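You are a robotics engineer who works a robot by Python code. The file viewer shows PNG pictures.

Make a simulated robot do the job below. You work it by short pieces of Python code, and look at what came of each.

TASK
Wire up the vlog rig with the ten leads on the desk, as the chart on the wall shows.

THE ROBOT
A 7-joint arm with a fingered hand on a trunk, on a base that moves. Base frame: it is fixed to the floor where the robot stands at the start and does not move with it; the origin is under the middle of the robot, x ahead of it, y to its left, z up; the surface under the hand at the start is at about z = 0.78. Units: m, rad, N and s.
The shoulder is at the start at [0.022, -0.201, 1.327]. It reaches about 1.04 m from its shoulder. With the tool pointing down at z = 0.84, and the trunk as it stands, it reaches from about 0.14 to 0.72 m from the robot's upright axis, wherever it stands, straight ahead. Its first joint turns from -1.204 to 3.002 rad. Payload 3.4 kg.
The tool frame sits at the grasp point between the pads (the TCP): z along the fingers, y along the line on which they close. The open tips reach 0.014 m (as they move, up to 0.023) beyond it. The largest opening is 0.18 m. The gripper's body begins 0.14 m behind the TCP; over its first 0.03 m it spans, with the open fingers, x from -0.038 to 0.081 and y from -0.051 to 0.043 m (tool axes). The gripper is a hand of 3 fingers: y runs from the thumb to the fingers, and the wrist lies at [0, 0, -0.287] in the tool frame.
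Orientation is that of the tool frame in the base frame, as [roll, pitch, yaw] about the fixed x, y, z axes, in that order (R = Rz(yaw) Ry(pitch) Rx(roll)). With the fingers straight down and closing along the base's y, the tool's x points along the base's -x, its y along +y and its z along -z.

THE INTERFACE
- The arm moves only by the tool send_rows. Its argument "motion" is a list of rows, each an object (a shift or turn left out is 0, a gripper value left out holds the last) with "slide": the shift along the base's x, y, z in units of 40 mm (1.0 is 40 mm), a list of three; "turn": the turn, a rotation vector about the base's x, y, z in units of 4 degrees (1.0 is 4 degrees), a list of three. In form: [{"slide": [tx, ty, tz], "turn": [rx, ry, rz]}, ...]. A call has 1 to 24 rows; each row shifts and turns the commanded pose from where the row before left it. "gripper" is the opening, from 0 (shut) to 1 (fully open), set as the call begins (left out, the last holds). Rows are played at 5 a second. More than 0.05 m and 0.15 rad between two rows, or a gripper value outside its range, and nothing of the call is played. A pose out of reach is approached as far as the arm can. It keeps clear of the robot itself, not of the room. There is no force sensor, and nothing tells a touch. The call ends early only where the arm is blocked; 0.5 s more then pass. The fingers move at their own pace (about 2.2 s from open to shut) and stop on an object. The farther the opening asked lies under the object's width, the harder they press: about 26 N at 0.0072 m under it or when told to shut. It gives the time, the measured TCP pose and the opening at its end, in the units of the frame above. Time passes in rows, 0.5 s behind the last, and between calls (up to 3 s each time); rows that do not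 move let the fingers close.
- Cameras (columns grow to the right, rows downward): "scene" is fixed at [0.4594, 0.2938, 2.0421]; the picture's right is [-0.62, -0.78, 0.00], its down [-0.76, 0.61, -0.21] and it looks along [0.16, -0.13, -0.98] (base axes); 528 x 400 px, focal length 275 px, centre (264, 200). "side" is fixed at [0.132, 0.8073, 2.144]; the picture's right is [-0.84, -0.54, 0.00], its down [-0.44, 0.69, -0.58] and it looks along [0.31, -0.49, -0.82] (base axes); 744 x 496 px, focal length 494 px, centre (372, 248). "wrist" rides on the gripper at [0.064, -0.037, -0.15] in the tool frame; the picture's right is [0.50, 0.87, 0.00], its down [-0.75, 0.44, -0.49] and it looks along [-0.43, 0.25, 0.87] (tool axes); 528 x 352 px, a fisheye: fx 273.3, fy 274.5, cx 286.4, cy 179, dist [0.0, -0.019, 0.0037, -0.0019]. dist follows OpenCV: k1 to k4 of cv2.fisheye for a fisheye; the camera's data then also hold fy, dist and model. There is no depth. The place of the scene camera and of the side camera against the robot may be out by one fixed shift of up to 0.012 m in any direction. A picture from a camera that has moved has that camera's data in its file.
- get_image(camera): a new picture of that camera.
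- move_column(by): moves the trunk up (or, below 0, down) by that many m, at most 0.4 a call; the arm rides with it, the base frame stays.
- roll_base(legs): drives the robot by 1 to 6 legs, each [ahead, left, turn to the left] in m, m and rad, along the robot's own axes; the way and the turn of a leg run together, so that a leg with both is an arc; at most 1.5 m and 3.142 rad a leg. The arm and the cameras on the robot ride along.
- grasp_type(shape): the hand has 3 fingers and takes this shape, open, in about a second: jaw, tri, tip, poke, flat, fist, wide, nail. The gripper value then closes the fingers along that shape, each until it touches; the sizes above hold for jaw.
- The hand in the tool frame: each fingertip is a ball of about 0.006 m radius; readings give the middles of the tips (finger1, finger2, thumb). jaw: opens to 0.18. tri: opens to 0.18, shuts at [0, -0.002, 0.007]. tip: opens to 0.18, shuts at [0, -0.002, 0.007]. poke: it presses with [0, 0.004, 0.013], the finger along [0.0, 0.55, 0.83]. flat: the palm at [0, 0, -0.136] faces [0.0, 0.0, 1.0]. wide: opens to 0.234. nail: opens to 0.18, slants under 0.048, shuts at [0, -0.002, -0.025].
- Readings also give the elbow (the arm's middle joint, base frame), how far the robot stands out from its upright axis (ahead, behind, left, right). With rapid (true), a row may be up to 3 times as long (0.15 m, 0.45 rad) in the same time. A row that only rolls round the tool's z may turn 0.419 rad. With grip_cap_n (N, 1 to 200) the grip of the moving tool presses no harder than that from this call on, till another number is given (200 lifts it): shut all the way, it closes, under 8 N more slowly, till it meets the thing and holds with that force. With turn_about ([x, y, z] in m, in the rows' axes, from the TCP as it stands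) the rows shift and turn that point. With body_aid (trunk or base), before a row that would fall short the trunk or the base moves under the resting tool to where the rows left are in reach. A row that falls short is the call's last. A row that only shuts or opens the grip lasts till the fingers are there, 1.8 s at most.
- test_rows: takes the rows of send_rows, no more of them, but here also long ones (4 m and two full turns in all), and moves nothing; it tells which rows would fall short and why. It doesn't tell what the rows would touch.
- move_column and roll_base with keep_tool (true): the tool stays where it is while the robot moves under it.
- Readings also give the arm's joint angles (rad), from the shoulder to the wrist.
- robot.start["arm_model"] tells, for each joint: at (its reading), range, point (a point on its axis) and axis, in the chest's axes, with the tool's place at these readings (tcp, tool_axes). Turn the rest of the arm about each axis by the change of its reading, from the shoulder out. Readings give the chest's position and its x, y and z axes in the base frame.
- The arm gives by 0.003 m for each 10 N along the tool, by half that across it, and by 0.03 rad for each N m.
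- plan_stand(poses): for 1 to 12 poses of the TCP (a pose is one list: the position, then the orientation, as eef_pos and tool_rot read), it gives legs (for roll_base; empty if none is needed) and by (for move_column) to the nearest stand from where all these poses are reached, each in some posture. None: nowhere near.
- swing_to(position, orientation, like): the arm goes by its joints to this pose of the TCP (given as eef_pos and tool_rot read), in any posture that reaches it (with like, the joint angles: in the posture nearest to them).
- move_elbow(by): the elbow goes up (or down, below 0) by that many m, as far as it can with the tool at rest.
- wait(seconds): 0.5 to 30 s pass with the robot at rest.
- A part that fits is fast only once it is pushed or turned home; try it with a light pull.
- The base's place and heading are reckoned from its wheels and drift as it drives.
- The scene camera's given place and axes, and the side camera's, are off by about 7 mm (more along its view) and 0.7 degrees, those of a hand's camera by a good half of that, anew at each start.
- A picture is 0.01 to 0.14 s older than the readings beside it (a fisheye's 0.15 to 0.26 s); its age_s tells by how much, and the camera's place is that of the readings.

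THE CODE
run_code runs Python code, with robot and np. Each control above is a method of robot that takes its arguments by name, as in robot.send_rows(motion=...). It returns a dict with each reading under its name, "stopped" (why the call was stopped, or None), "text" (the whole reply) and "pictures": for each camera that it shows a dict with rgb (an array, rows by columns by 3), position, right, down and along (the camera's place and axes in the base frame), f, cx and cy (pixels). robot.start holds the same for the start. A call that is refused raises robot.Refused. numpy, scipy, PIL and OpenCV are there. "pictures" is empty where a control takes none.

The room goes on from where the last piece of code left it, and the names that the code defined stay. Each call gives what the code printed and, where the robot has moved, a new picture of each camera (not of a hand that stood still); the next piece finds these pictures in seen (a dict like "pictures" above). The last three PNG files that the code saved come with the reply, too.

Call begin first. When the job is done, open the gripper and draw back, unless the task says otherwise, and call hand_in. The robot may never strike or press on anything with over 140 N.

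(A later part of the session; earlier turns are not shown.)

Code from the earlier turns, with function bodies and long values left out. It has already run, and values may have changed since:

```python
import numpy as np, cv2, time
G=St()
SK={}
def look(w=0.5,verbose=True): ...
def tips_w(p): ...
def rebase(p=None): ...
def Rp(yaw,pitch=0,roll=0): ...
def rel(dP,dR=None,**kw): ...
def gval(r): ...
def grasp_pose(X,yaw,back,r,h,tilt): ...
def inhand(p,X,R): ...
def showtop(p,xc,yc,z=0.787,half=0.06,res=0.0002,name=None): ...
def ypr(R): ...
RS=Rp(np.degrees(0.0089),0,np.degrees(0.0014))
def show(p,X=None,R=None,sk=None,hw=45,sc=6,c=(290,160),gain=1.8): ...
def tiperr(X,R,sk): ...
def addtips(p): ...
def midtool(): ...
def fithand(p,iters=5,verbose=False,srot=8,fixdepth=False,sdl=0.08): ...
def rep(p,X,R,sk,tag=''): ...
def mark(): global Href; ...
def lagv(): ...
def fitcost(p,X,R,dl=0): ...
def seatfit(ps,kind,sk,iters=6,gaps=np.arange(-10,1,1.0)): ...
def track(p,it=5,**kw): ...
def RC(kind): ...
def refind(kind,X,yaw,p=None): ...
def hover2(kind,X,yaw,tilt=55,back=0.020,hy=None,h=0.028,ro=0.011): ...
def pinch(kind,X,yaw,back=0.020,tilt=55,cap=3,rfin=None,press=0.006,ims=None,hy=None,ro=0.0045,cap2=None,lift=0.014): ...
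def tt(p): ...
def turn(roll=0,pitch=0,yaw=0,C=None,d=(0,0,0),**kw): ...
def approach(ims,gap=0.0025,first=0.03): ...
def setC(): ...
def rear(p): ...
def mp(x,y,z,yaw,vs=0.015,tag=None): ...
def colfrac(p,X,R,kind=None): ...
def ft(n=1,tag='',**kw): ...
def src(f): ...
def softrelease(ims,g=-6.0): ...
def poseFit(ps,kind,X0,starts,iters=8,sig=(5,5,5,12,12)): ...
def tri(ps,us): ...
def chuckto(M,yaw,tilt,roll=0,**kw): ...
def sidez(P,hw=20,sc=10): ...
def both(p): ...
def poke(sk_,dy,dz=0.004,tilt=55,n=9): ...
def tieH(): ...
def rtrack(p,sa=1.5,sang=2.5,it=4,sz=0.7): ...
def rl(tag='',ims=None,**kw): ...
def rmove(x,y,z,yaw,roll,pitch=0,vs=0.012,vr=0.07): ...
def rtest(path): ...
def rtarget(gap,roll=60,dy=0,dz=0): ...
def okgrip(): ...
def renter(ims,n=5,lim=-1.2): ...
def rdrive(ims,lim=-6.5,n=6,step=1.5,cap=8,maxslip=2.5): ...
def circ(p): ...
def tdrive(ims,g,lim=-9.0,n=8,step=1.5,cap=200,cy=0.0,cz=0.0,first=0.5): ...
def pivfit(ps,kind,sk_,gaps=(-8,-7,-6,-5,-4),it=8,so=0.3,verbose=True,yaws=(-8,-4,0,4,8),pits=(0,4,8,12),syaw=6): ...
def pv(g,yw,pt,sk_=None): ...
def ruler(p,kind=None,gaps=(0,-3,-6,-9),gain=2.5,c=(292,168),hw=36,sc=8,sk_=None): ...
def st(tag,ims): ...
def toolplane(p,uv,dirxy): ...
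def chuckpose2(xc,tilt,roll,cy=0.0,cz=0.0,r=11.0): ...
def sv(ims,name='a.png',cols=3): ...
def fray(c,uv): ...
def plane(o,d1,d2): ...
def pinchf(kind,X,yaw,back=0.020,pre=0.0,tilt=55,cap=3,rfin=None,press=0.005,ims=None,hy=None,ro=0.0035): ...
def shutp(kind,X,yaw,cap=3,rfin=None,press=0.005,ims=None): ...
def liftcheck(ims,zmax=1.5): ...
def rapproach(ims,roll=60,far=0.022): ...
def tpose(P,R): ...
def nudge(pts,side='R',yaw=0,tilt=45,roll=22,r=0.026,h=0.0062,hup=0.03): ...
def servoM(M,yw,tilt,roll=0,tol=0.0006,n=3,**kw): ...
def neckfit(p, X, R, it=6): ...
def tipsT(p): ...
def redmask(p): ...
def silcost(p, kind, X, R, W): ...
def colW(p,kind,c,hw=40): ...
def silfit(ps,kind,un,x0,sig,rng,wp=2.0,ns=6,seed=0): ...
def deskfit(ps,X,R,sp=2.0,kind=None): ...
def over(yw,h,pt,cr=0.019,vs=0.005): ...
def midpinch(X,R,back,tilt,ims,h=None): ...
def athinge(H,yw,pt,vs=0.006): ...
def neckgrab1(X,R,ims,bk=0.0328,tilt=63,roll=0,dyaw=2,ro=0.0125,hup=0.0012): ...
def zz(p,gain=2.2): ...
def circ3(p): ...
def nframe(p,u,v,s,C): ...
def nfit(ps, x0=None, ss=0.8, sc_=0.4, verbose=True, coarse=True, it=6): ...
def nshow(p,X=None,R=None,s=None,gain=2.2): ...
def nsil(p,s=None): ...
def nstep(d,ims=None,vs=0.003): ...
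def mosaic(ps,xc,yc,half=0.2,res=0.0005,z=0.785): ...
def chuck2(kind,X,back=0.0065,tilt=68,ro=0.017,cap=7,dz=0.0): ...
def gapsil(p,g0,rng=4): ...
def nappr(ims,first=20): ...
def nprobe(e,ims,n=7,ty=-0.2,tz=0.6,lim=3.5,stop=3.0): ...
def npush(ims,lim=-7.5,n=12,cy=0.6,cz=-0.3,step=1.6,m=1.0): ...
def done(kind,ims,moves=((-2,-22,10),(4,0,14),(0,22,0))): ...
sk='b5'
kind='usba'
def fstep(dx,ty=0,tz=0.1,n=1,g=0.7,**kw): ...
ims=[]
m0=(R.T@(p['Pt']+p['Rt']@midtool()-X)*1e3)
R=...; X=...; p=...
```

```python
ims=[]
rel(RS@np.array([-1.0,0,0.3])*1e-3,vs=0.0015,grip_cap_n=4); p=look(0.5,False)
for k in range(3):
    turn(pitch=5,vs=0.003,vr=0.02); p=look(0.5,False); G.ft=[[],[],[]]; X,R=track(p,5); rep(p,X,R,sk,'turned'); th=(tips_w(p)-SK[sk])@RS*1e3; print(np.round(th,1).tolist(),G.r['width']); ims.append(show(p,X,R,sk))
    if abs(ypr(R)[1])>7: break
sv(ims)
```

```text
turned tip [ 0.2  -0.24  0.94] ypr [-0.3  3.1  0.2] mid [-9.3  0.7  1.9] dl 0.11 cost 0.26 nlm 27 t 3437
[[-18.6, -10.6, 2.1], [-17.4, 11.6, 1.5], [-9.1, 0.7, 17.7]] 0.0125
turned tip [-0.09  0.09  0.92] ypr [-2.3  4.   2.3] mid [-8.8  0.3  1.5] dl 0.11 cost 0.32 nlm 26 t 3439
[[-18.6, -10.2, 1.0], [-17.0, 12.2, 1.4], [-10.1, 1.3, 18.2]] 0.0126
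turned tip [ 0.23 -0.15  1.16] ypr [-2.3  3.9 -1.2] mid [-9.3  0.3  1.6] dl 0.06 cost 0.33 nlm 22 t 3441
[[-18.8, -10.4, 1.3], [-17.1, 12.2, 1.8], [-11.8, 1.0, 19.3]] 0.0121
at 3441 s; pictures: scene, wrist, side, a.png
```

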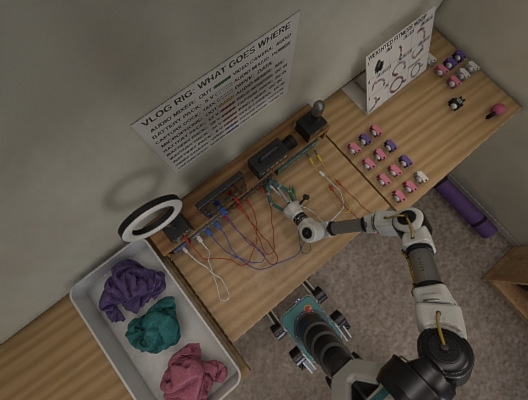

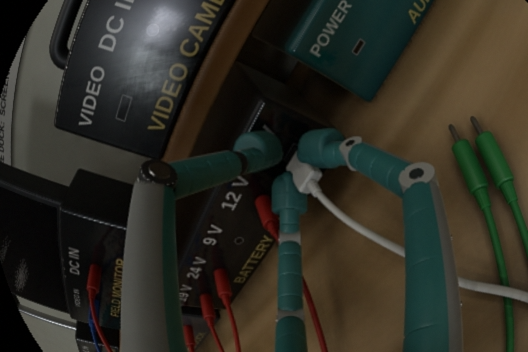

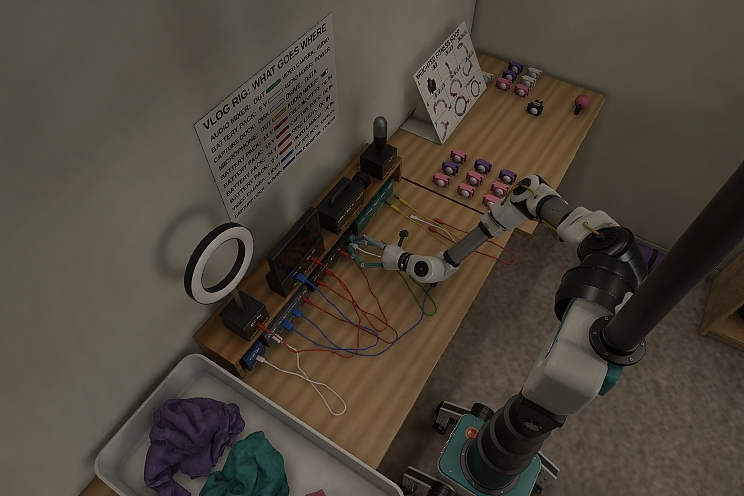

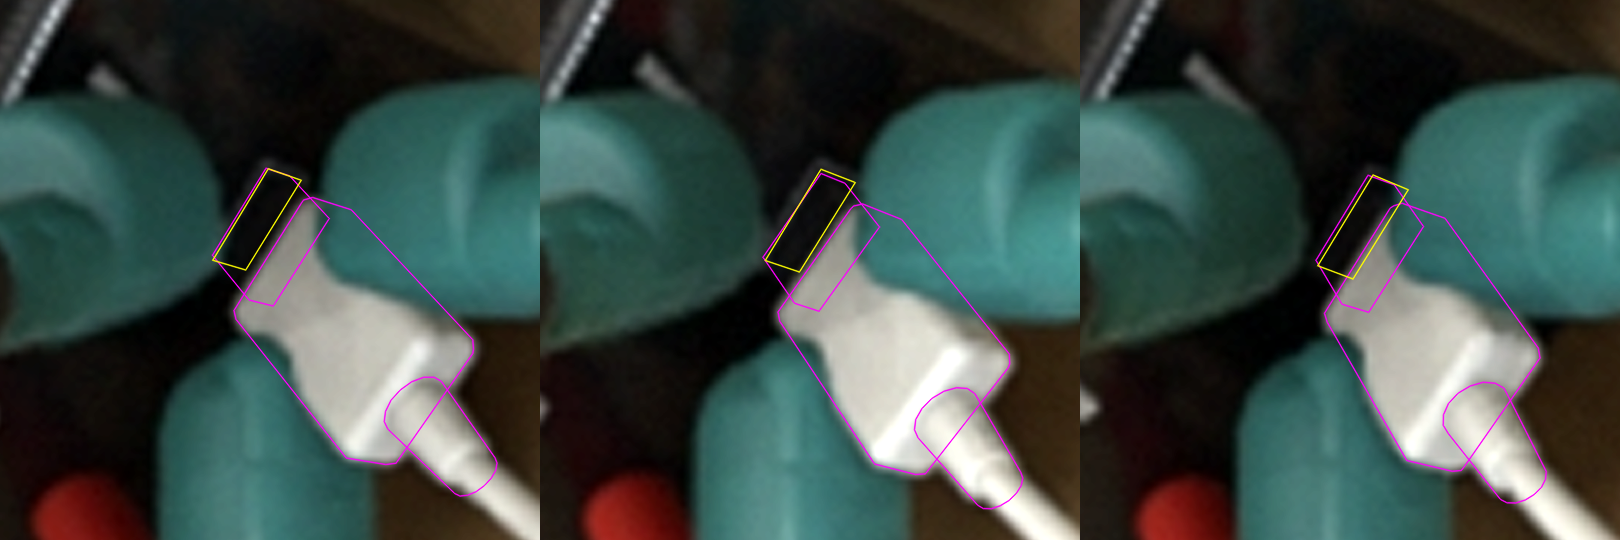

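```python
ims=[]; setC(); mark()
rel(RS@np.array([1.3,-0.6,0.6])*1e-3,vs=0.0015); p,X,R=ft(1,'pre'); print(np.round(rear(p),1))
rel(RS@np.array([0.5,0,0])*1e-3,vs=0.0015,gripper=gval(RC(kind)-0.0040),grip_cap_n=200,hold=2); p,X,R=ft(1,'firm'); print(G.r['width'],tt(p),np.round(rear(p),1)); ims.append(show(p,X,R,sk))
m0=(R.T@(p['Pt']+p['Rt']@midtool()-X)*1e3)
if m0[2]<3.0:
  for k in range(7):
    r=rear(G.p); rel(RS@np.array([1.0,(-0.2-r[1])*0.5,(0.3-r[2])*0.5])*1e-3,vs=0.0015); p,X,R=ft(1,'push'); th=(tips_w(p)[2]-SK[sk])@RS*1e3; print('      rear',np.round(rear(p),1),G.r['width'],'thumb',np.round(th,1)); m=(R.T@(p['Pt']+p['Rt']@midtool()-X)*1e3)
    if m[0]-m0[0]>2.0 or th[0]>-7.0 or m[2]>3.2 or lagv()[0]<-6.5: break
ims.append(show(p,X,R,sk)); sv(ims)
```

```text
pre tip [-0.58  0.15  0.97] ypr [-1.1  2.5  1.4] mid [-7.9  0.7  1.4] oc [ 0.5  0.5  0.3 -1.3] lag [-0.7  0.9 -0.4] c 0.28 n 23 t 3442
[-17.3   0.8   0.1]
firm tip [0.08 0.26 1.09] ypr [-0.3  2.8  0.7] mid [-6.8  0.7  2.1] oc [ 1.2  0.7  0.4 -1.4] lag [0.3 0.4 0.1] c 0.31 n 21 t 3444
0.0107 [[10.6, 6.5, 6.9], [-11.0, 5.5, 7.9], [-0.2, -11.0, 6.6]] [-15.8   0.4   0.6]
push tip [1.15 0.25 0.52] ypr [ 0.2 -0.4  0.2] mid [-7.2  0.7  1.9] oc [ 1.6  0.4  0.2 -0.5] lag [-0.1  0.6  0.2] c 0.28 n 21 t 3445
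      rear [-15.2   0.3   0.6] 0.0106 thumb [-10.2   1.1  18.8]
push tip [1.03 0.21 0.58] ypr [ 1.3 -1.5 -0.7] mid [-6.6  0.7  1.8] oc [ 1.6  0.4  0.2 -0.7] lag [-0.6  0.5  0.5] c 0.31 n 21 t 3446
      rear [-14.7  -0.1   0.7] 0.0108 thumb [-9.8  0.7 19. ]
push tip [0.62 0.57 0.91] ypr [2.3 1.3 0.1] mid [-5.4  0.8  1.6] oc [ 1.3  0.8  0.5 -0.8] lag [-1.   0.7  0.1] c 0.33 n 22 t 3448
      rear [-14.1   0.1   0.1] 0.0106 thumb [-9.1  0.9 18.4]
push tip [0.55 0.46 1.06] ypr [1.1 1.8 0.3] mid [-5.   0.8  1.6] oc [ 1.5  0.8  0.5 -1.2] lag [-1.6  1.   0.1] c 0.31 n 23 t 3449
      rear [-13.7   0.2   0.2] 0.0107 thumb [-8.8  1.  18.5]
push tip [2.09 0.57 0.66] ypr [1.5 3.5 0.6] mid [-5.3  0.8  2. ] oc [ 2.5  0.7  0.4 -0.5] lag [-1.4  1.  -0.4] c 0.26 n 23 t 3450
      rear [-12.5   0.   -0.3] 0.011 thumb [-7.6  0.9 18. ]
push tip [2.48 0.3  0.49] ypr [1.2 1.5 0.7] mid [-5.5  1.   2.1] oc [ 2.9  0.4  0.3 -0.5] lag [-2.2  1.2 -0.2] c 0.25 n 25 t 3452
      rear [-12.3   0.1   0.3] 0.0085 thumb [-7.7  0.1 17.8]
push tip [2.77 0.24 0.31] ypr [ 1.   1.3 -0. ] mid [-5.6  0.9  2.1] oc [ 3.   0.3  0.2 -0.3] lag [-3.   1.2 -0.4] c 0.29 n 23 t 3453
      rear [-12.1  -0.1   0.1] 0.0104 thumb [-6.8  0.1 18.6]
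at 3453 s; pictures: scene, wrist, side, a.png
```

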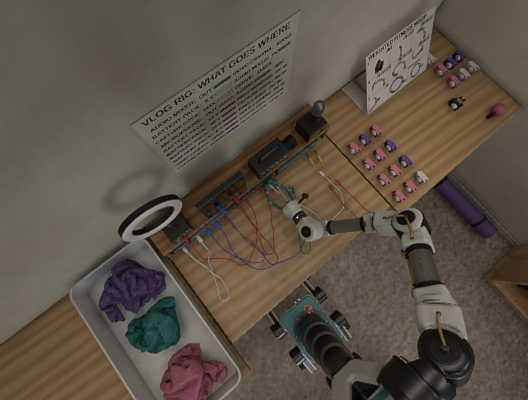

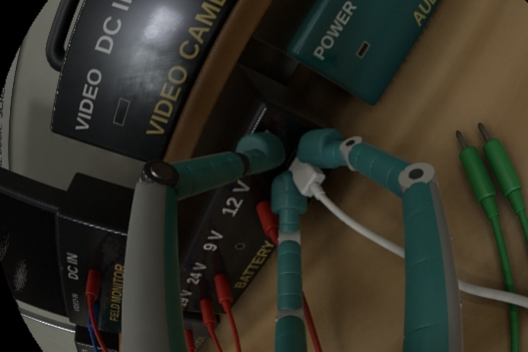

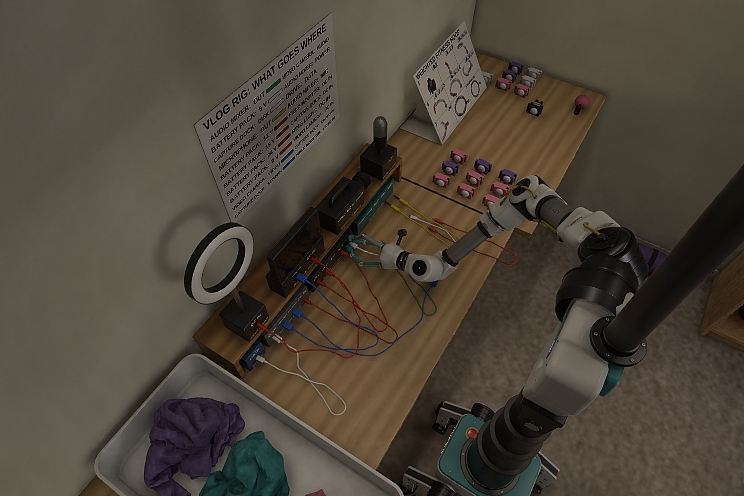

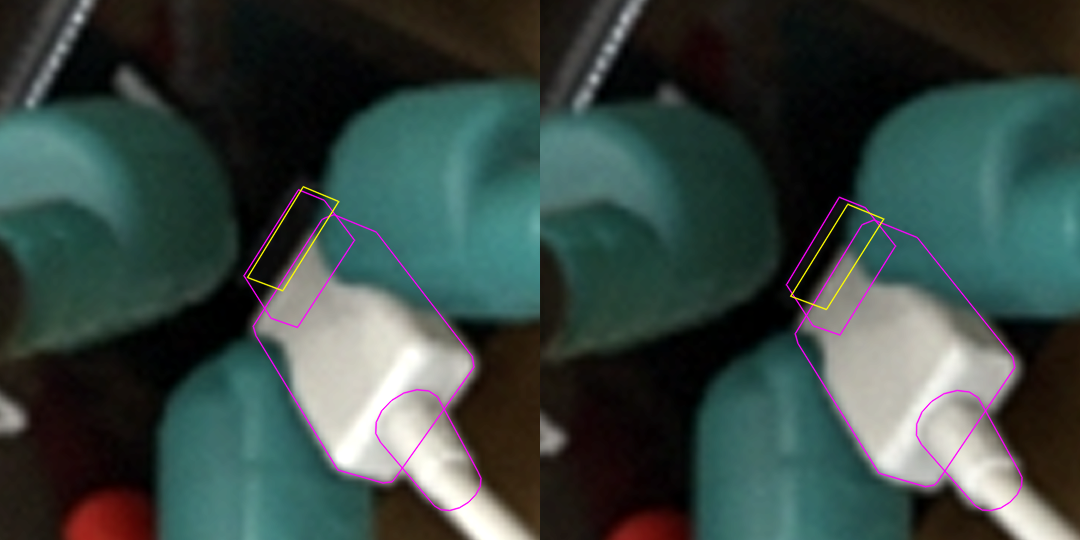

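```python
ims=[]
rel(RS@np.array([-2.0,0.8,0])*1e-3,vs=0.0015); p=look(0.5,False)
turn(pitch=7,vs=0.003,vr=0.02); p=look(0.5,False); G.ft=[[],[],[]]; X,R=track(p,5); rep(p,X,R,sk,'turned'); th=(tips_w(p)-SK[sk])@RS*1e3; print(np.round(th,1).tolist(),G.r['width'],np.round(p['Rt'][:,2],3)); ims.append(show(p,X,R,sk))
setC(); mark(); m0=(R.T@(p['Pt']+p['Rt']@midtool()-X)*1e3)
for k in range(7):
    r=rear(G.p); rel(RS@np.array([1.0,(-0.0-r[1])*0.5,(0.3-r[2])*0.5])*1e-3,vs=0.0015); p,X,R=ft(1,'push'); th=(tips_w(p)[2]-SK[sk])@RS*1e3; print('      rear',np.round(rear(p),1),G.r['width'],'thumb',np.round(th,1)); m=(R.T@(p['Pt']+p['Rt']@midtool()-X)*1e3)
    if m[0]-m0[0]>2.0 or th[0]>-6.8 or m[2]>3.2 or lagv()[0]<-5.5: break
ims.append(show(p,X,R,sk)); sv(ims)
```

```text
turned tip [2.25 0.14 1.39] ypr [ 0.5  6.5 -0.1] mid [-5.4  0.3  1.5] dl 0.07 cost 0.31 nlm 19 t 3457
[[-12.7, -11.2, 1.1], [-11.5, 11.9, 1.3], [-7.7, 0.2, 19.3]] 0.0101 [ 0.978 -0.05  -0.202]
push tip [ 2.33 -0.12  0.76] ypr [0.6 4.3 0.2] mid [-5.5  0.7  1.6] oc [ 3.5  0.3  0.2 -1.4] lag [-1.   0.1 -0.2] c 0.27 n 19 t 3458
      rear [-12.    0.1  -0.1] 0.0095 thumb [-7.7  0.2 19.3]
push tip [ 1.78 -0.07  0.93] ypr [1.  3.6 0.7] mid [-4.9  0.7  1.2] oc [ 3.1  0.4  0.3 -1.6] lag [-2.   0.1 -0.4] c 0.25 n 19 t 3459
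      rear [-11.9   0.1  -0.2] 0.0095 thumb [-7.7  0.2 19.3]
push tip [2.35 0.03 0.65] ypr [0.8 3.4 0.2] mid [-5.   0.6  1.4] oc [ 3.2  0.3  0.2 -1. ] lag [-2.9  0.2 -0.4] c 0.26 n 19 t 3460
      rear [-11.8   0.1   0.1] 0.0093 thumb [-7.6  0.3 19.5]
push tip [ 3.24 -0.6   1.56] ypr [2.3 2.1 0.9] mid [-4.2  0.7  1.4] oc [ 6.   0.3  0.2 -3.2] lag [-2.3 -0.4  0.4] c 0.40 n 19 t 3461
      rear [-10.2  -0.5   1. ] 0.0098 thumb [-7.   0.  18.1]
push tip [ 3.56 -0.41  1.48] ypr [2.9 2.2 1.4] mid [-4.6  0.6  1.4] oc [ 6.   0.4  0.3 -2.8] lag [-3.3 -0.7  0.6] c 0.36 n 19 t 3463
      rear [-10.2  -0.6   0.9] 0.0091 thumb [-6.7  0.8 17.4]
at 3463 s; pictures: scene, wrist, side, a.png
```

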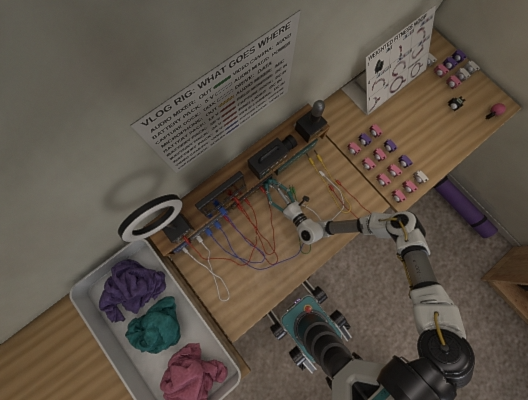

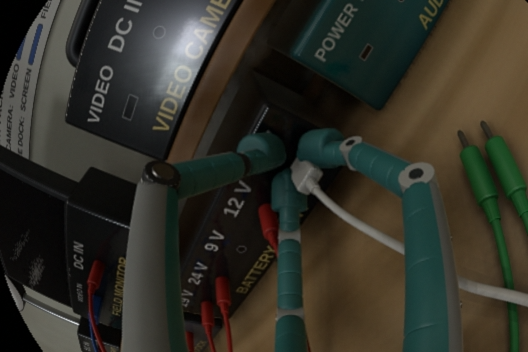

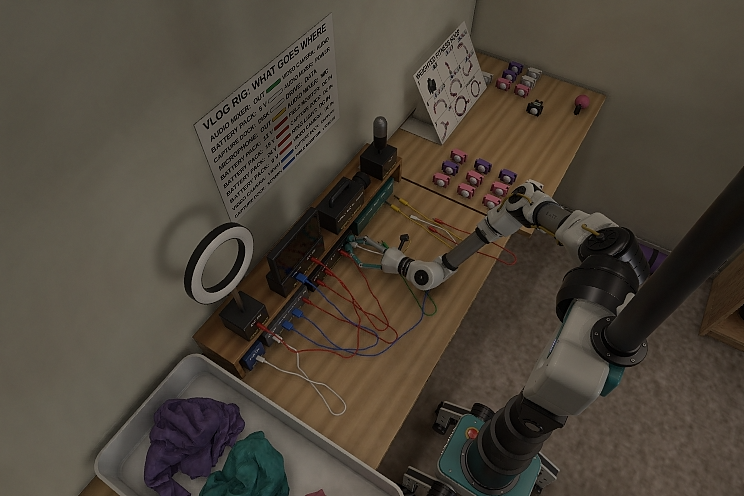

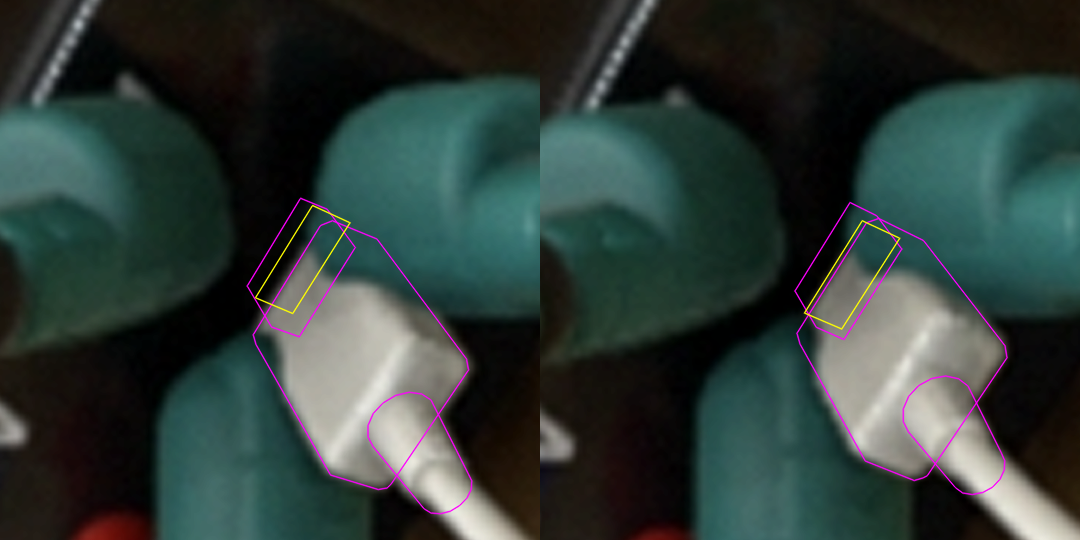

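```python
ims=[]; p,X,R=softrelease(ims,-4.0); print(np.round(RS.T@(X-R[:,0]*0.033-SK[sk])*1e3,1))
turn(pitch=-8,d=(-8,0,2),vs=0.005,vr=0.04,gripper=gval(0.019),grip_cap_n=200); p=look(0.5,False)
x,(m_,X,R)=seatfit([p],'usba',sk,8,gaps=[-4]); ims.append(show(p,X,R,sk)); print(np.round(RS.T@(X-R[:,0]*0.033-SK[sk])*1e3,1)); sv(ims)
```

```text
w 0.0205
b5 body front (gap,y,z) [-3.77 -0.02  0.15] ypr [ 1.8 -2.6 -0.6] dl 0.26 cost 0.21
col 0.7916666666666666
[-36.7  -1.1   1.6]
b5 body front (gap,y,z) [-3.61  0.21  0.07] ypr [ 7.5 -7.3  4. ] dl 0.41 cost 0.18
[-36.1  -4.    4.3]
at 3469 s; pictures: scene, wrist, side, a.png
```

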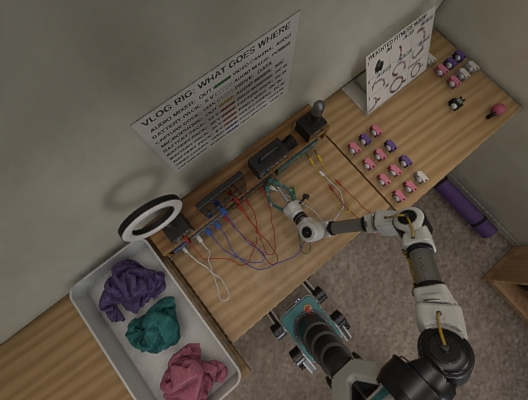

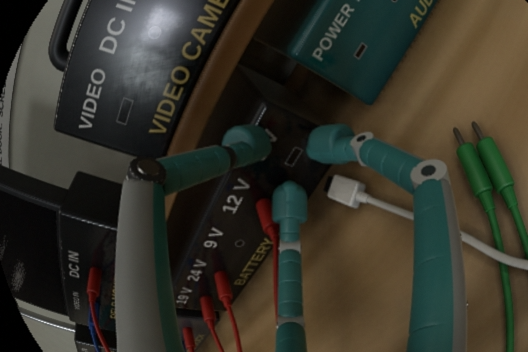

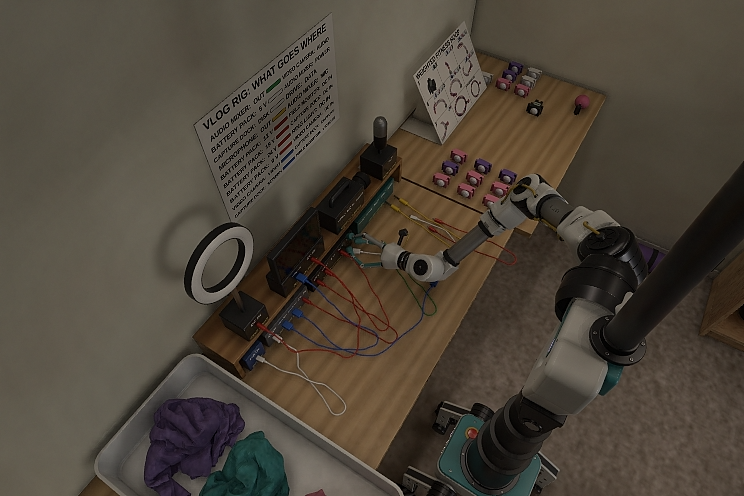

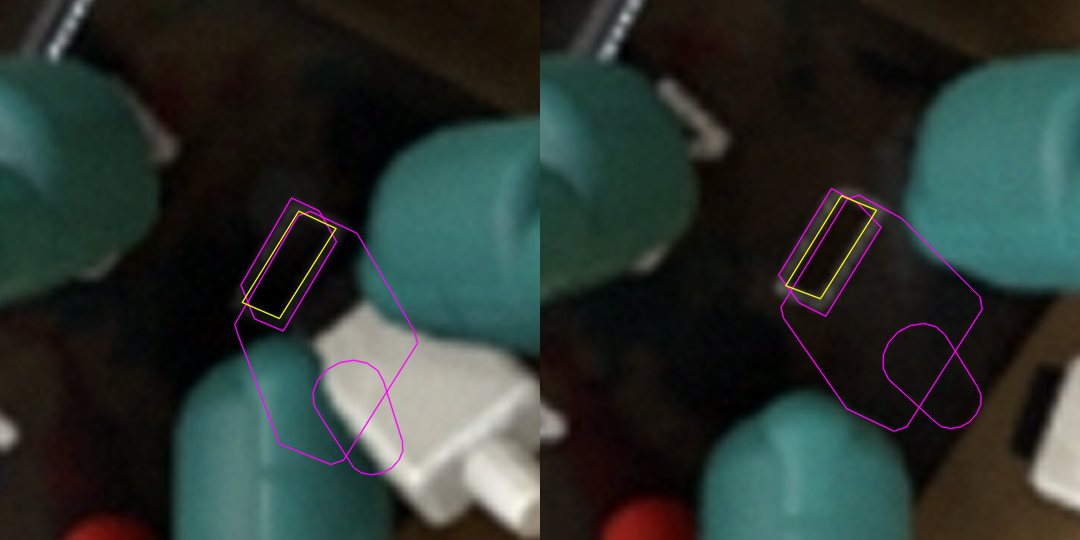

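```python
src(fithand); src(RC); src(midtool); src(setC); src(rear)
turn(pitch=-12,d=(-25,-8,12),vs=0.012,vr=0.06,gripper=gval(0.026)); p=look(0.5,False)
sv(showtop(p,0.655,0.02,half=0.07,res=0.0002))
```

```text
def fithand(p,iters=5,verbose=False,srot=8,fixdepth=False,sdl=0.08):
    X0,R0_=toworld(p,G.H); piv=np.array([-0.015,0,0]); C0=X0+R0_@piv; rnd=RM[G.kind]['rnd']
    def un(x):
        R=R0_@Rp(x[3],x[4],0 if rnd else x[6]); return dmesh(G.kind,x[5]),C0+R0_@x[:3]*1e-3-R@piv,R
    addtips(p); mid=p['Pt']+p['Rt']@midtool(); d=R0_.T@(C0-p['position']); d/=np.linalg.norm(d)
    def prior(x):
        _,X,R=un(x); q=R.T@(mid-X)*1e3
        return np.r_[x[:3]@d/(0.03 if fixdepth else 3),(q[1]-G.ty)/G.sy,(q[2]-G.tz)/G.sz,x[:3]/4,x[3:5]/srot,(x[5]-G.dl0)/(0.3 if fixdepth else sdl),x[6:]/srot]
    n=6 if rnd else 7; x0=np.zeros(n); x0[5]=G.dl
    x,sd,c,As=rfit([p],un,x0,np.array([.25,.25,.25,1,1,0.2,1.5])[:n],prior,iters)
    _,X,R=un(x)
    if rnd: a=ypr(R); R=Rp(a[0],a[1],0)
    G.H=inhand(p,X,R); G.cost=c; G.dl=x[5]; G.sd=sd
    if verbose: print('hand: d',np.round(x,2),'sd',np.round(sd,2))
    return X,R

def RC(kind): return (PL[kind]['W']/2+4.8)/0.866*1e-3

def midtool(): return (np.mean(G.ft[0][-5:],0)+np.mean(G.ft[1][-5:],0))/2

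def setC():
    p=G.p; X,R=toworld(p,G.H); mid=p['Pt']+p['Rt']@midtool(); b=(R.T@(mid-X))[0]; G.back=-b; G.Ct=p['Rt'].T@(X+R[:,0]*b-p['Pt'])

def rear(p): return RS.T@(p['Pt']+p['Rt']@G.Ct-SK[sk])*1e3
at 3471 s; pictures: scene, wrist, side, a.png
```

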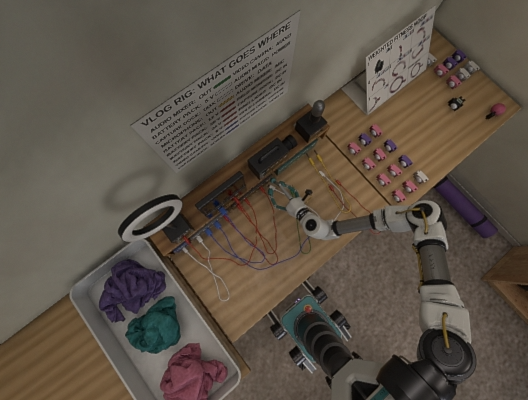

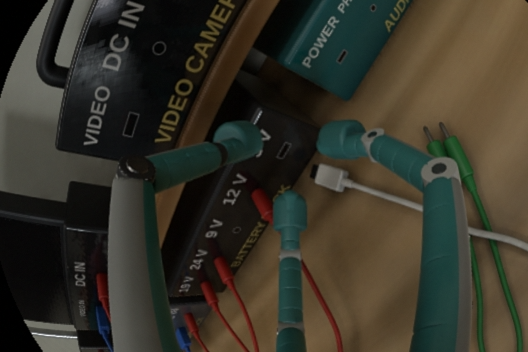

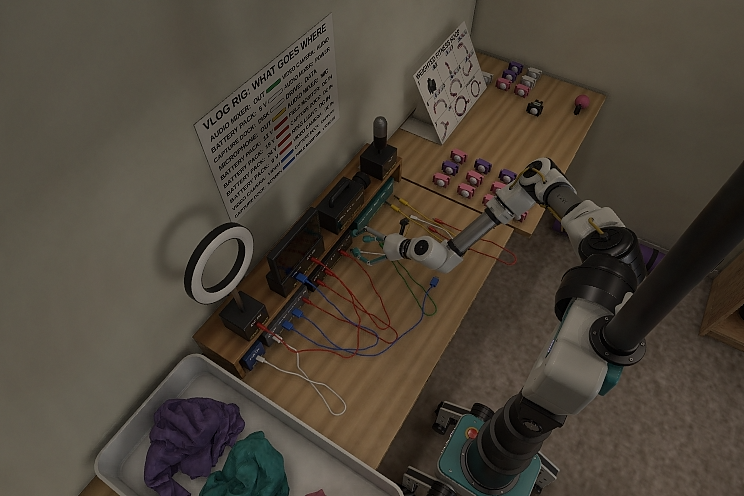

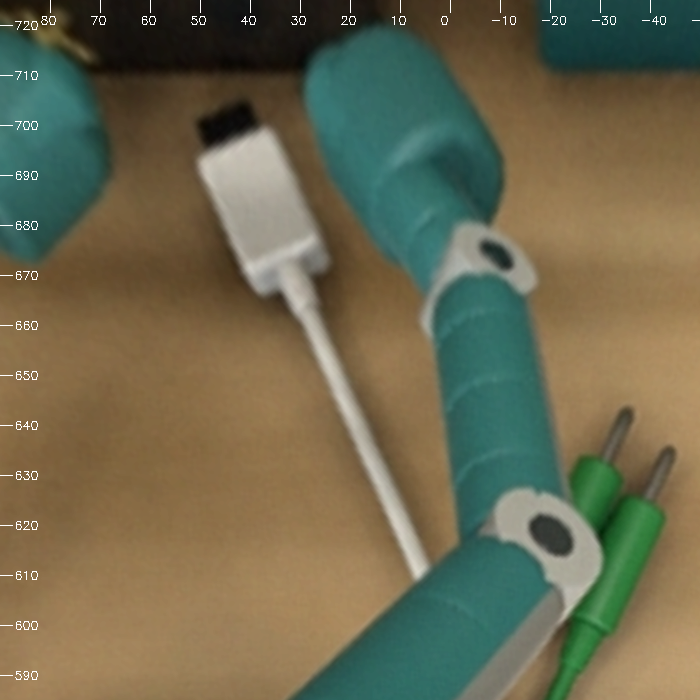

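```python
_RC=RC
def pinch_sh(kind,X,yaw,ims,back=0.0312,rn=3.3,tilt=52,press=0.0075,ro=0.0062,dr=0.0014,hy=None):
    global RC
    rc=(rn+6)/0.866*1e-3; RC=lambda k:rc
    try: out=pinch(kind,X,yaw,back=back,tilt=tilt,cap=3,rfin=rc-dr,press=press,ims=ims,ro=ro,lift=0,hy=hy)
    finally: RC=_RC
    return out
ims=[]; X,yaw=refind(kind,[0.695,0.043],22); X,yaw=hover2(kind,X,yaw,tilt=52,back=0.032,h=0.026,ro=0.006)
X,R=pinch_sh(kind,X,yaw,ims); print(tipsT(G.p)); sv(ims)
```

```text
found [695.8  42.9 785.3] 23.5 cost 0.25 nlm 26
found [695.8  43.3 785.3] 24.1 cost 0.25 nlm 14
down [[-32.6, -13.6, 1.9], [-32.2, 15.1, 2.9], [-15.8, 1.1, 22.2]]
shut 0.0063 [[-31.8, -8.1, 1.1], [-31.0, 7.9, 0.9], [-23.2, -0.8, 12.5]] [1.08 2.05 0.  ] 3.5 lag [-0.   0.1  2.9]
[[8.6, 5.3, 6.9], [-7.4, 5.4, 7.0], [0.9, -8.8, 6.5]]
at 3486 s; pictures: scene, wrist, side, a.png
```

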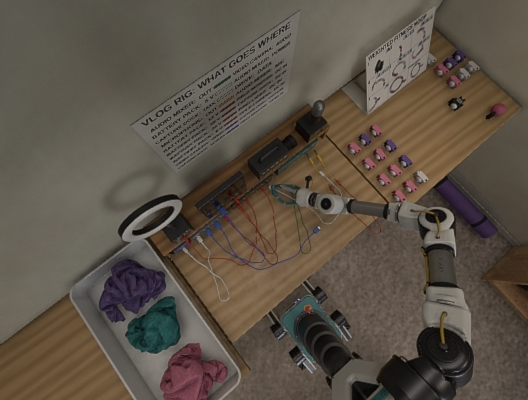

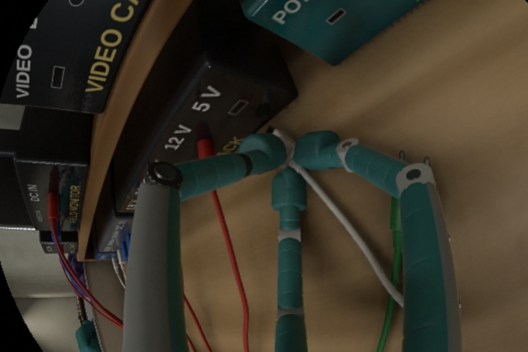

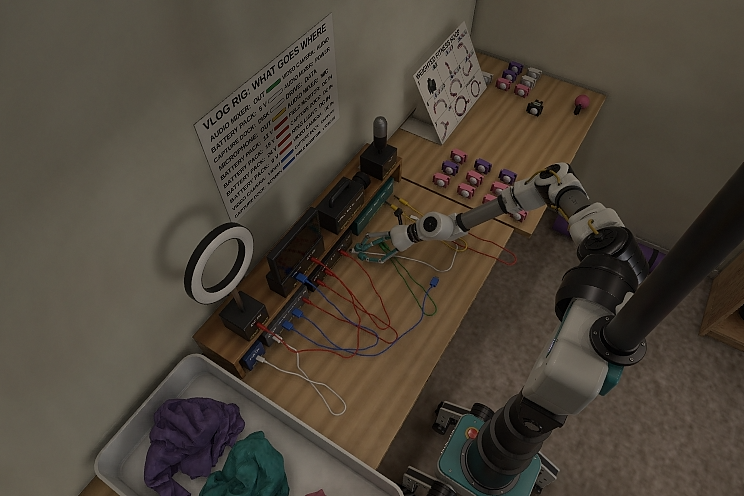

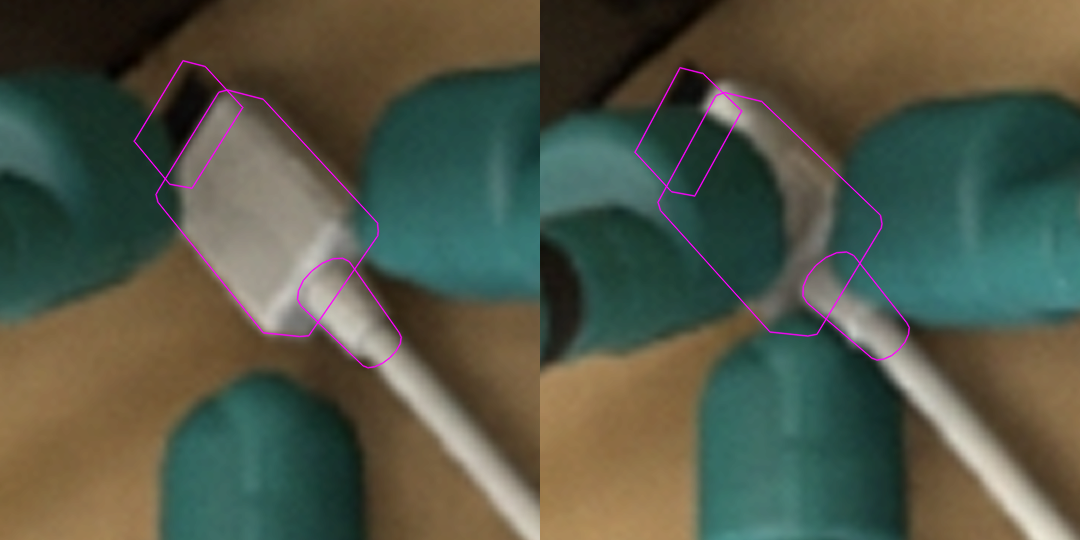

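```python
ims=[]
rel([0,0,0.0005],gripper=gval(0.0078),hold=4); p=look(0.5,False); print(G.r['width'],tipsT(p))
Xf,Rf=silfit([p],kind,lambda x:(X+R@np.array([x[0],x[1],0])*1e-3,Rp(ypr(R)[0]+x[2])),[1,0,0],[5,5,8],[4,3,6])[0],None; print(Xf)
ims.append(show(p,None,None,None,c=(282,150),hw=36,sc=7,gain=2.5))
rel([0,0,0.008],vs=0.004); p=look(0.5,False); print(G.r['width'],tipsT(p)); ims.append(show(p,None,None,None,c=(282,150),hw=36,sc=7,gain=2.5))
rel([-0.012,-0.004,0.006],vs=0.005); p=look(0.5,False); print(G.r['width'],tipsT(p)); ims.append(show(p,None,None,None,c=(282,150),hw=36,sc=7,gain=2.5)); sv(ims)
```

```text
0.006 [[8.5, 3.2, 6.9], [-6.4, 2.9, 7.3], [0.6, -6.2, 6.4]]
[ 1.5822  6.6537 -9.8265]
0.006 [[8.5, 3.2, 6.9], [-6.4, 2.9, 7.3], [0.6, -6.2, 6.4]]
0.006 [[8.5, 3.2, 6.9], [-6.4, 2.9, 7.3], [0.6, -6.2, 6.4]]
at 3491 s; pictures: scene, wrist, side, a.png
```

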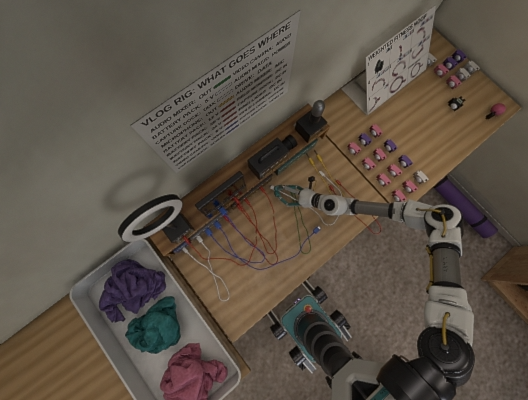

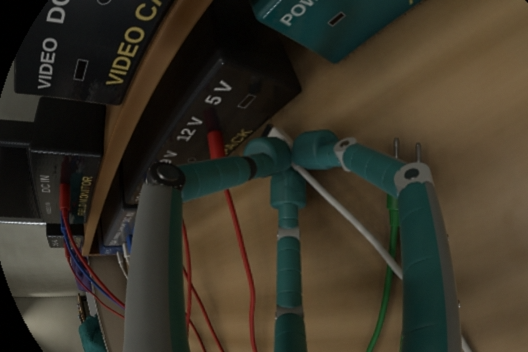

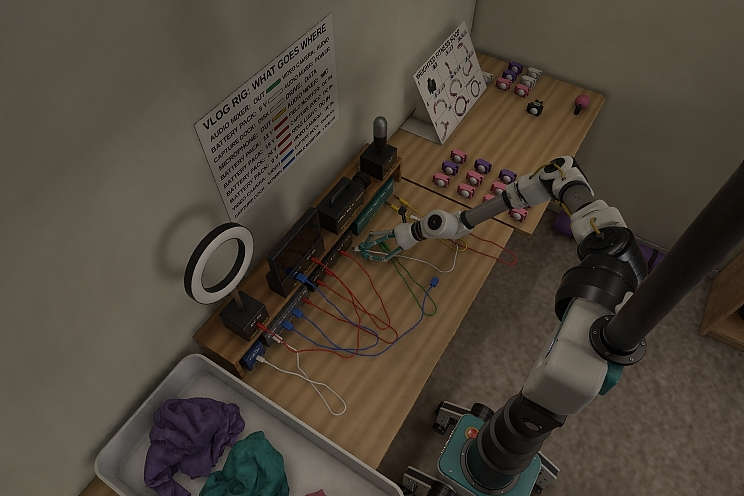

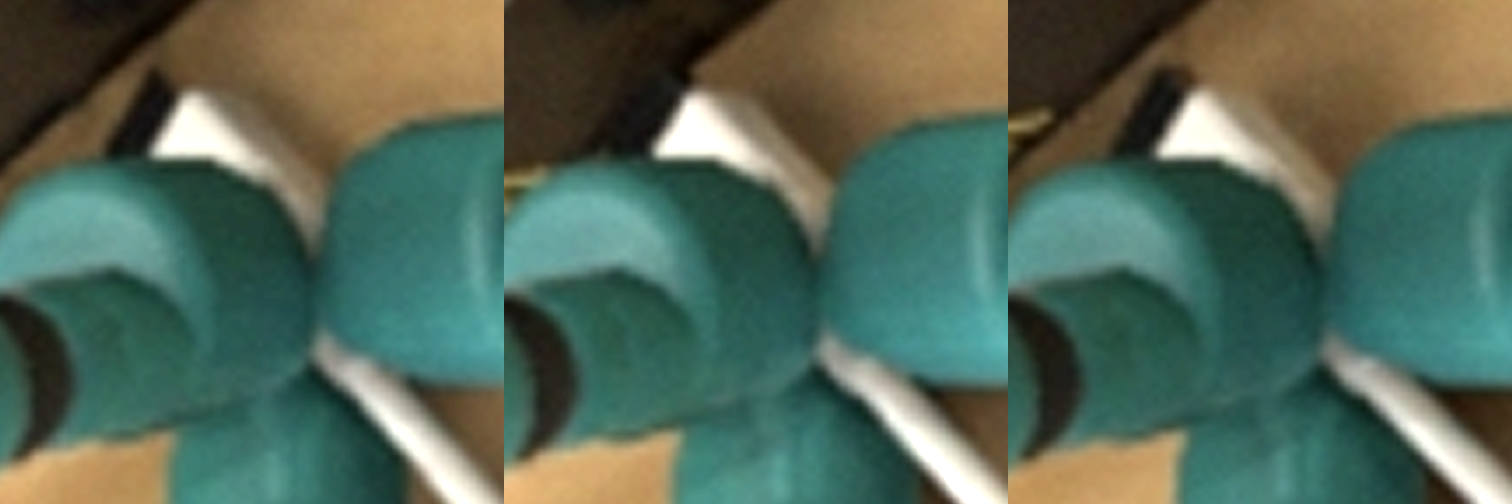

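```python
ims=[]; G.ft=[[],[],[]]; G.tz=1.0; G.ty=0.3; G.dl=G.dl0=0.1; addtips(p)
mid=p['Pt']+p['Rt']@midtool(); hy=np.degrees(np.arctan2(p['Rt'][1,2],p['Rt'][0,2])); print(hy)
res=[]
for s in (31,33,35):
  for yw in (-4,0,4):
    for pt in (-6,-2,2):
        R=Rp(hy+yw,pt); X=mid+R@np.array([s,-0.3,-1.0])*1e-3; res.append((fitcost(p,X,R,0.1),s,yw,pt))
res.sort(); print(res[:4])
for c,s,yw,pt in res[:3]:
    R=Rp(hy+yw,pt); X=mid+R@np.array([s,-0.3,-1.0])*1e-3; G.H=inhand(p,X,R); X,R=fithand(p,8); X,R=fithand(p,6); rep(p,X,R,sk,'fit'); print(np.round(G.sd,2)); ims.append(show(p,X,R,None,c=(282,150),hw=36,sc=7,gain=2.5))
sv(ims)
```

```text
23.922456668592964
[(0.1602621227502823, 35, 4, -6), (0.2420511394739151, 33, 0, -2), (0.24992643296718597, 31, 0, 2), (0.3011958599090576, 33, 4, -2)]
fit tip [-15.9    8.63 -21.02] ypr [26.6 -5.7  1.7] mid [-36.2  -0.2   1.8] dl 0.07 cost 0.23 nlm 15 t 3491
[0.29 0.12 0.25 0.32 0.45 0.05 0.6 ]
fit tip [-16.74   7.68 -19.89] ypr [26.5 -5.9  2. ] mid [-34.9   0.2   0.6] dl 0.08 cost 0.22 nlm 15 t 3491
[0.33 0.14 0.28 0.32 0.47 0.05 0.64]
fit tip [-19.36   4.53 -16.15] ypr [24.5 -4.2  1.1] mid [-30.9   0.4  -1.5] dl 0.25 cost 0.25 nlm 15 t 3491
[0.37 0.14 0.24 0.4  0.57 0.05 0.6 ]
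at 3491 s; pictures: a.png
```

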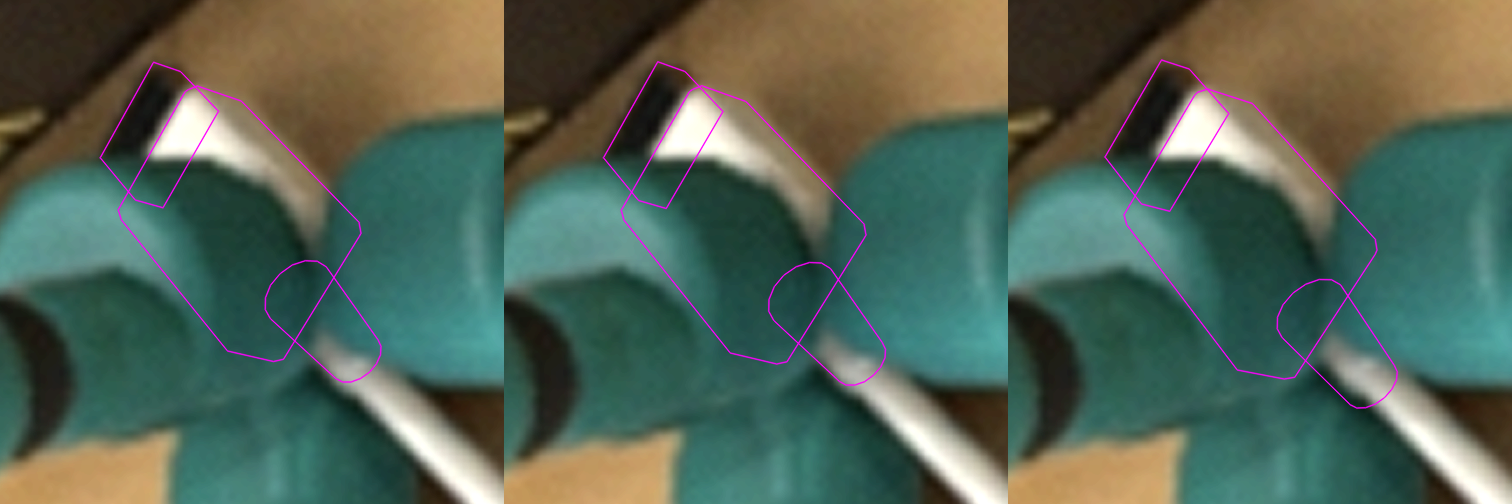

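```python
ims=[]; R=Rp(26.5,-5.9,2.0); X=mid+R@np.array([35.2,-0.2,-0.8])*1e-3; G.H=inhand(p,X,R); G.tz=0.8; G.sz=0.6; G.ty=0.2
_track=track
def track(p,it=5,**kw):
    if getattr(G,'nocoarse',False): return fithand(p,it,**kw)
    return _track(p,it,**kw)
G.nocoarse=True
p,X,R=mp(0.675,0.038,0.805,12,vs=0.008); ims.append(show(p,X,R,None,c=(282,150),hw=36,sc=7,gain=2.5))
p,X,R=mp(0.685,0.040,0.816,0.5,vs=0.008); ims.append(show(p,X,R,sk,c=(282,150),hw=36,sc=7,gain=2.5))
_cf=colfrac
def colfrac(p,X,R,kind=None): return 1.0 if getattr(G,'nocoarse',False) else _cf(p,X,R,kind)
p,X,R=approach([],first=0); ims.append(show(p,X,R,sk,c=(282,150),hw=36,sc=7,gain=2.5)); print(tipsT(p),G.r['width']); sv(ims)
```

```text
at [674.  36. 806.] [12.7 -1.1 -0.4] mid [-34.6   0.4   0.1] c 0.19 n 18
at [686.  43. 815.] [ 1.2  0.1 -3.3] mid [-35.7   0.1   0.4] c 0.18 n 22
8 tip [-5.32  1.57 -2.42] ypr [ 1.8 -1.5  2.5] mid [-38.4   0.1   0.6] oc [-8.8  0.2  0.1  4.5] lag [11.2 -2.9  0.4] c 0.20 n 26 t 3497
3 tip [-4.53 -2.64  3.08] ypr [-2.3  4.7 -1.2] mid [-37.    0.2   0.8] oc [ 0.7 -1.1 -0.5 -6.5] lag [11.2 -3.6 -0.2] c 0.23 n 26 t 3499
al tip [-1.06 -1.64  1.28] ypr [-2.4  1.4  0.7] mid [-38.3   0.2   0.8] oc [ 1.1 -0.9 -0.4 -2.8] lag [11.3 -3.3  0. ] c 0.33 n 24 t 3501
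al tip [-0.59  1.96  3.17] ypr [ 1.3  2.6 -0.3] mid [-40.9   0.2   0.7] oc [ 1.5  2.8  1.4 -2.9] lag [10.7 -2.5  0.8] c 0.30 n 25 t 3502
al tip [-0.04  0.91  2.76] ypr [1.1 2.7 0.2] mid [-43.7   0.1   0.6] oc [ 2.2  1.8  0.9 -3.1] lag [10.4 -2.7  0.9] c 0.30 n 22 t 3504
al tip [-0.13  0.55  3.39] ypr [0.6 3.4 0.8] mid [-45.8   0.1   0.7] oc [ 2.8  1.7  0.8 -4.1] lag [10.6 -2.8  1.2] c 0.28 n 22 t 3506
[[7.2, 3.9, 8.0], [-6.6, 4.2, 7.3], [-0.5, -7.7, 7.1]] 0.0029
at 3506 s; pictures: scene, wrist, side, a.png
```

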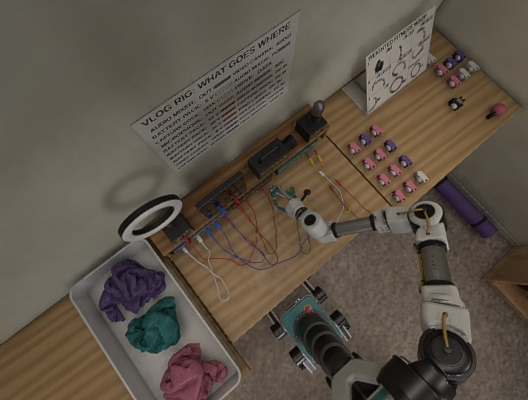

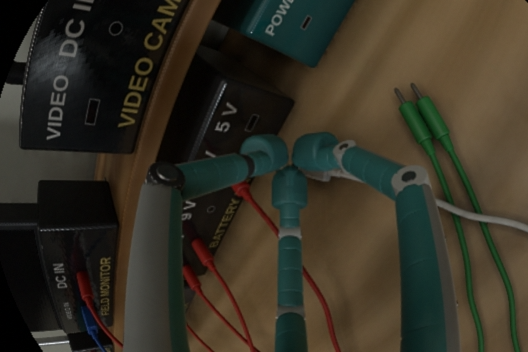

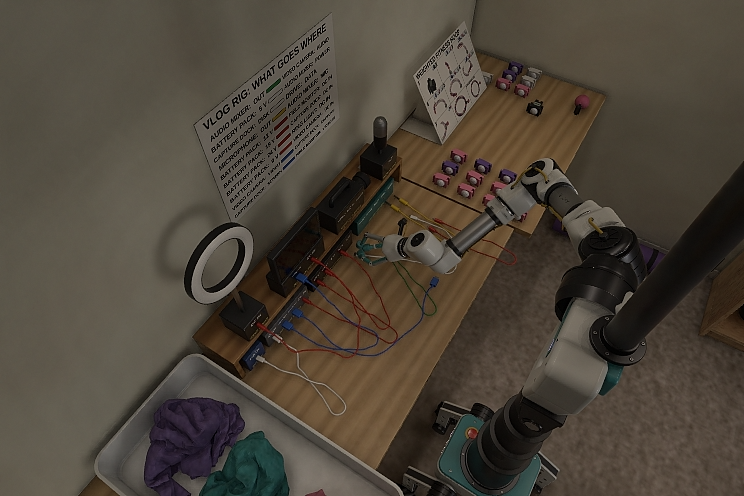

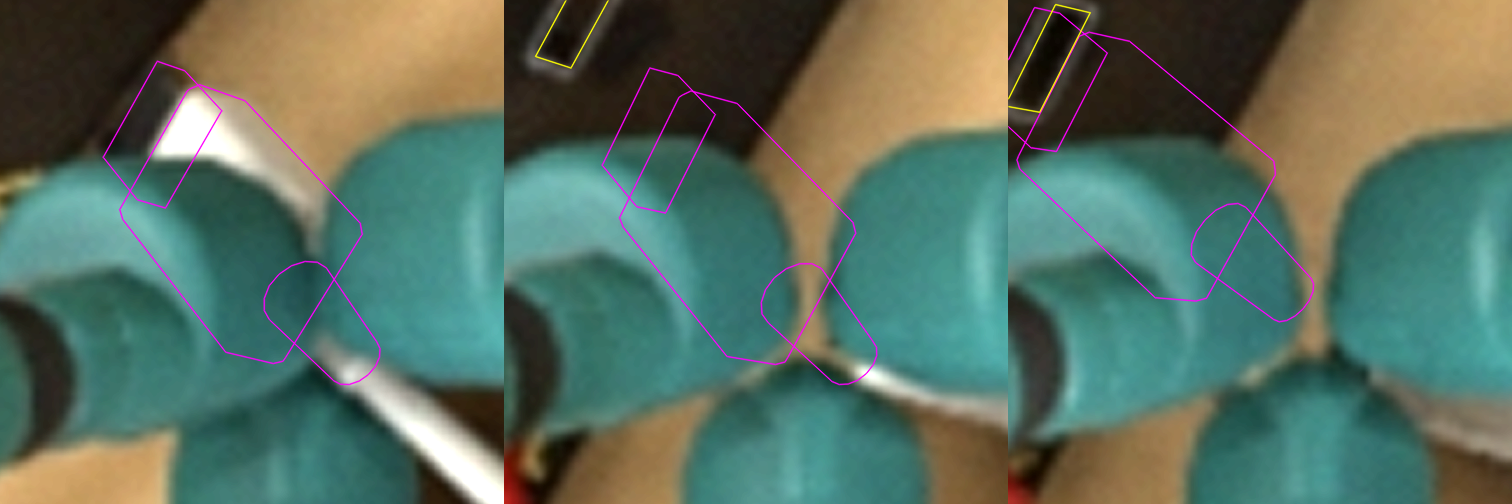

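```python
G.nocoarse=False; colfrac=_cf; track=_track
rebase(); P,Rr=grasp_pose(np.array([0.66,0.01,0.787]),10,0.02,RC(kind),0.04,52); p=G.p
rel(P-p['Pt'],Rr@p['Rt'].T,vs=0.012,gripper=gval(0.032),grip_cap_n=200); p=look(0.5,False)
sv(showtop(p,0.645,0.005,half=0.07,res=0.0002))
```

```text
at 3508 s; pictures: scene, wrist, side, a.png
```

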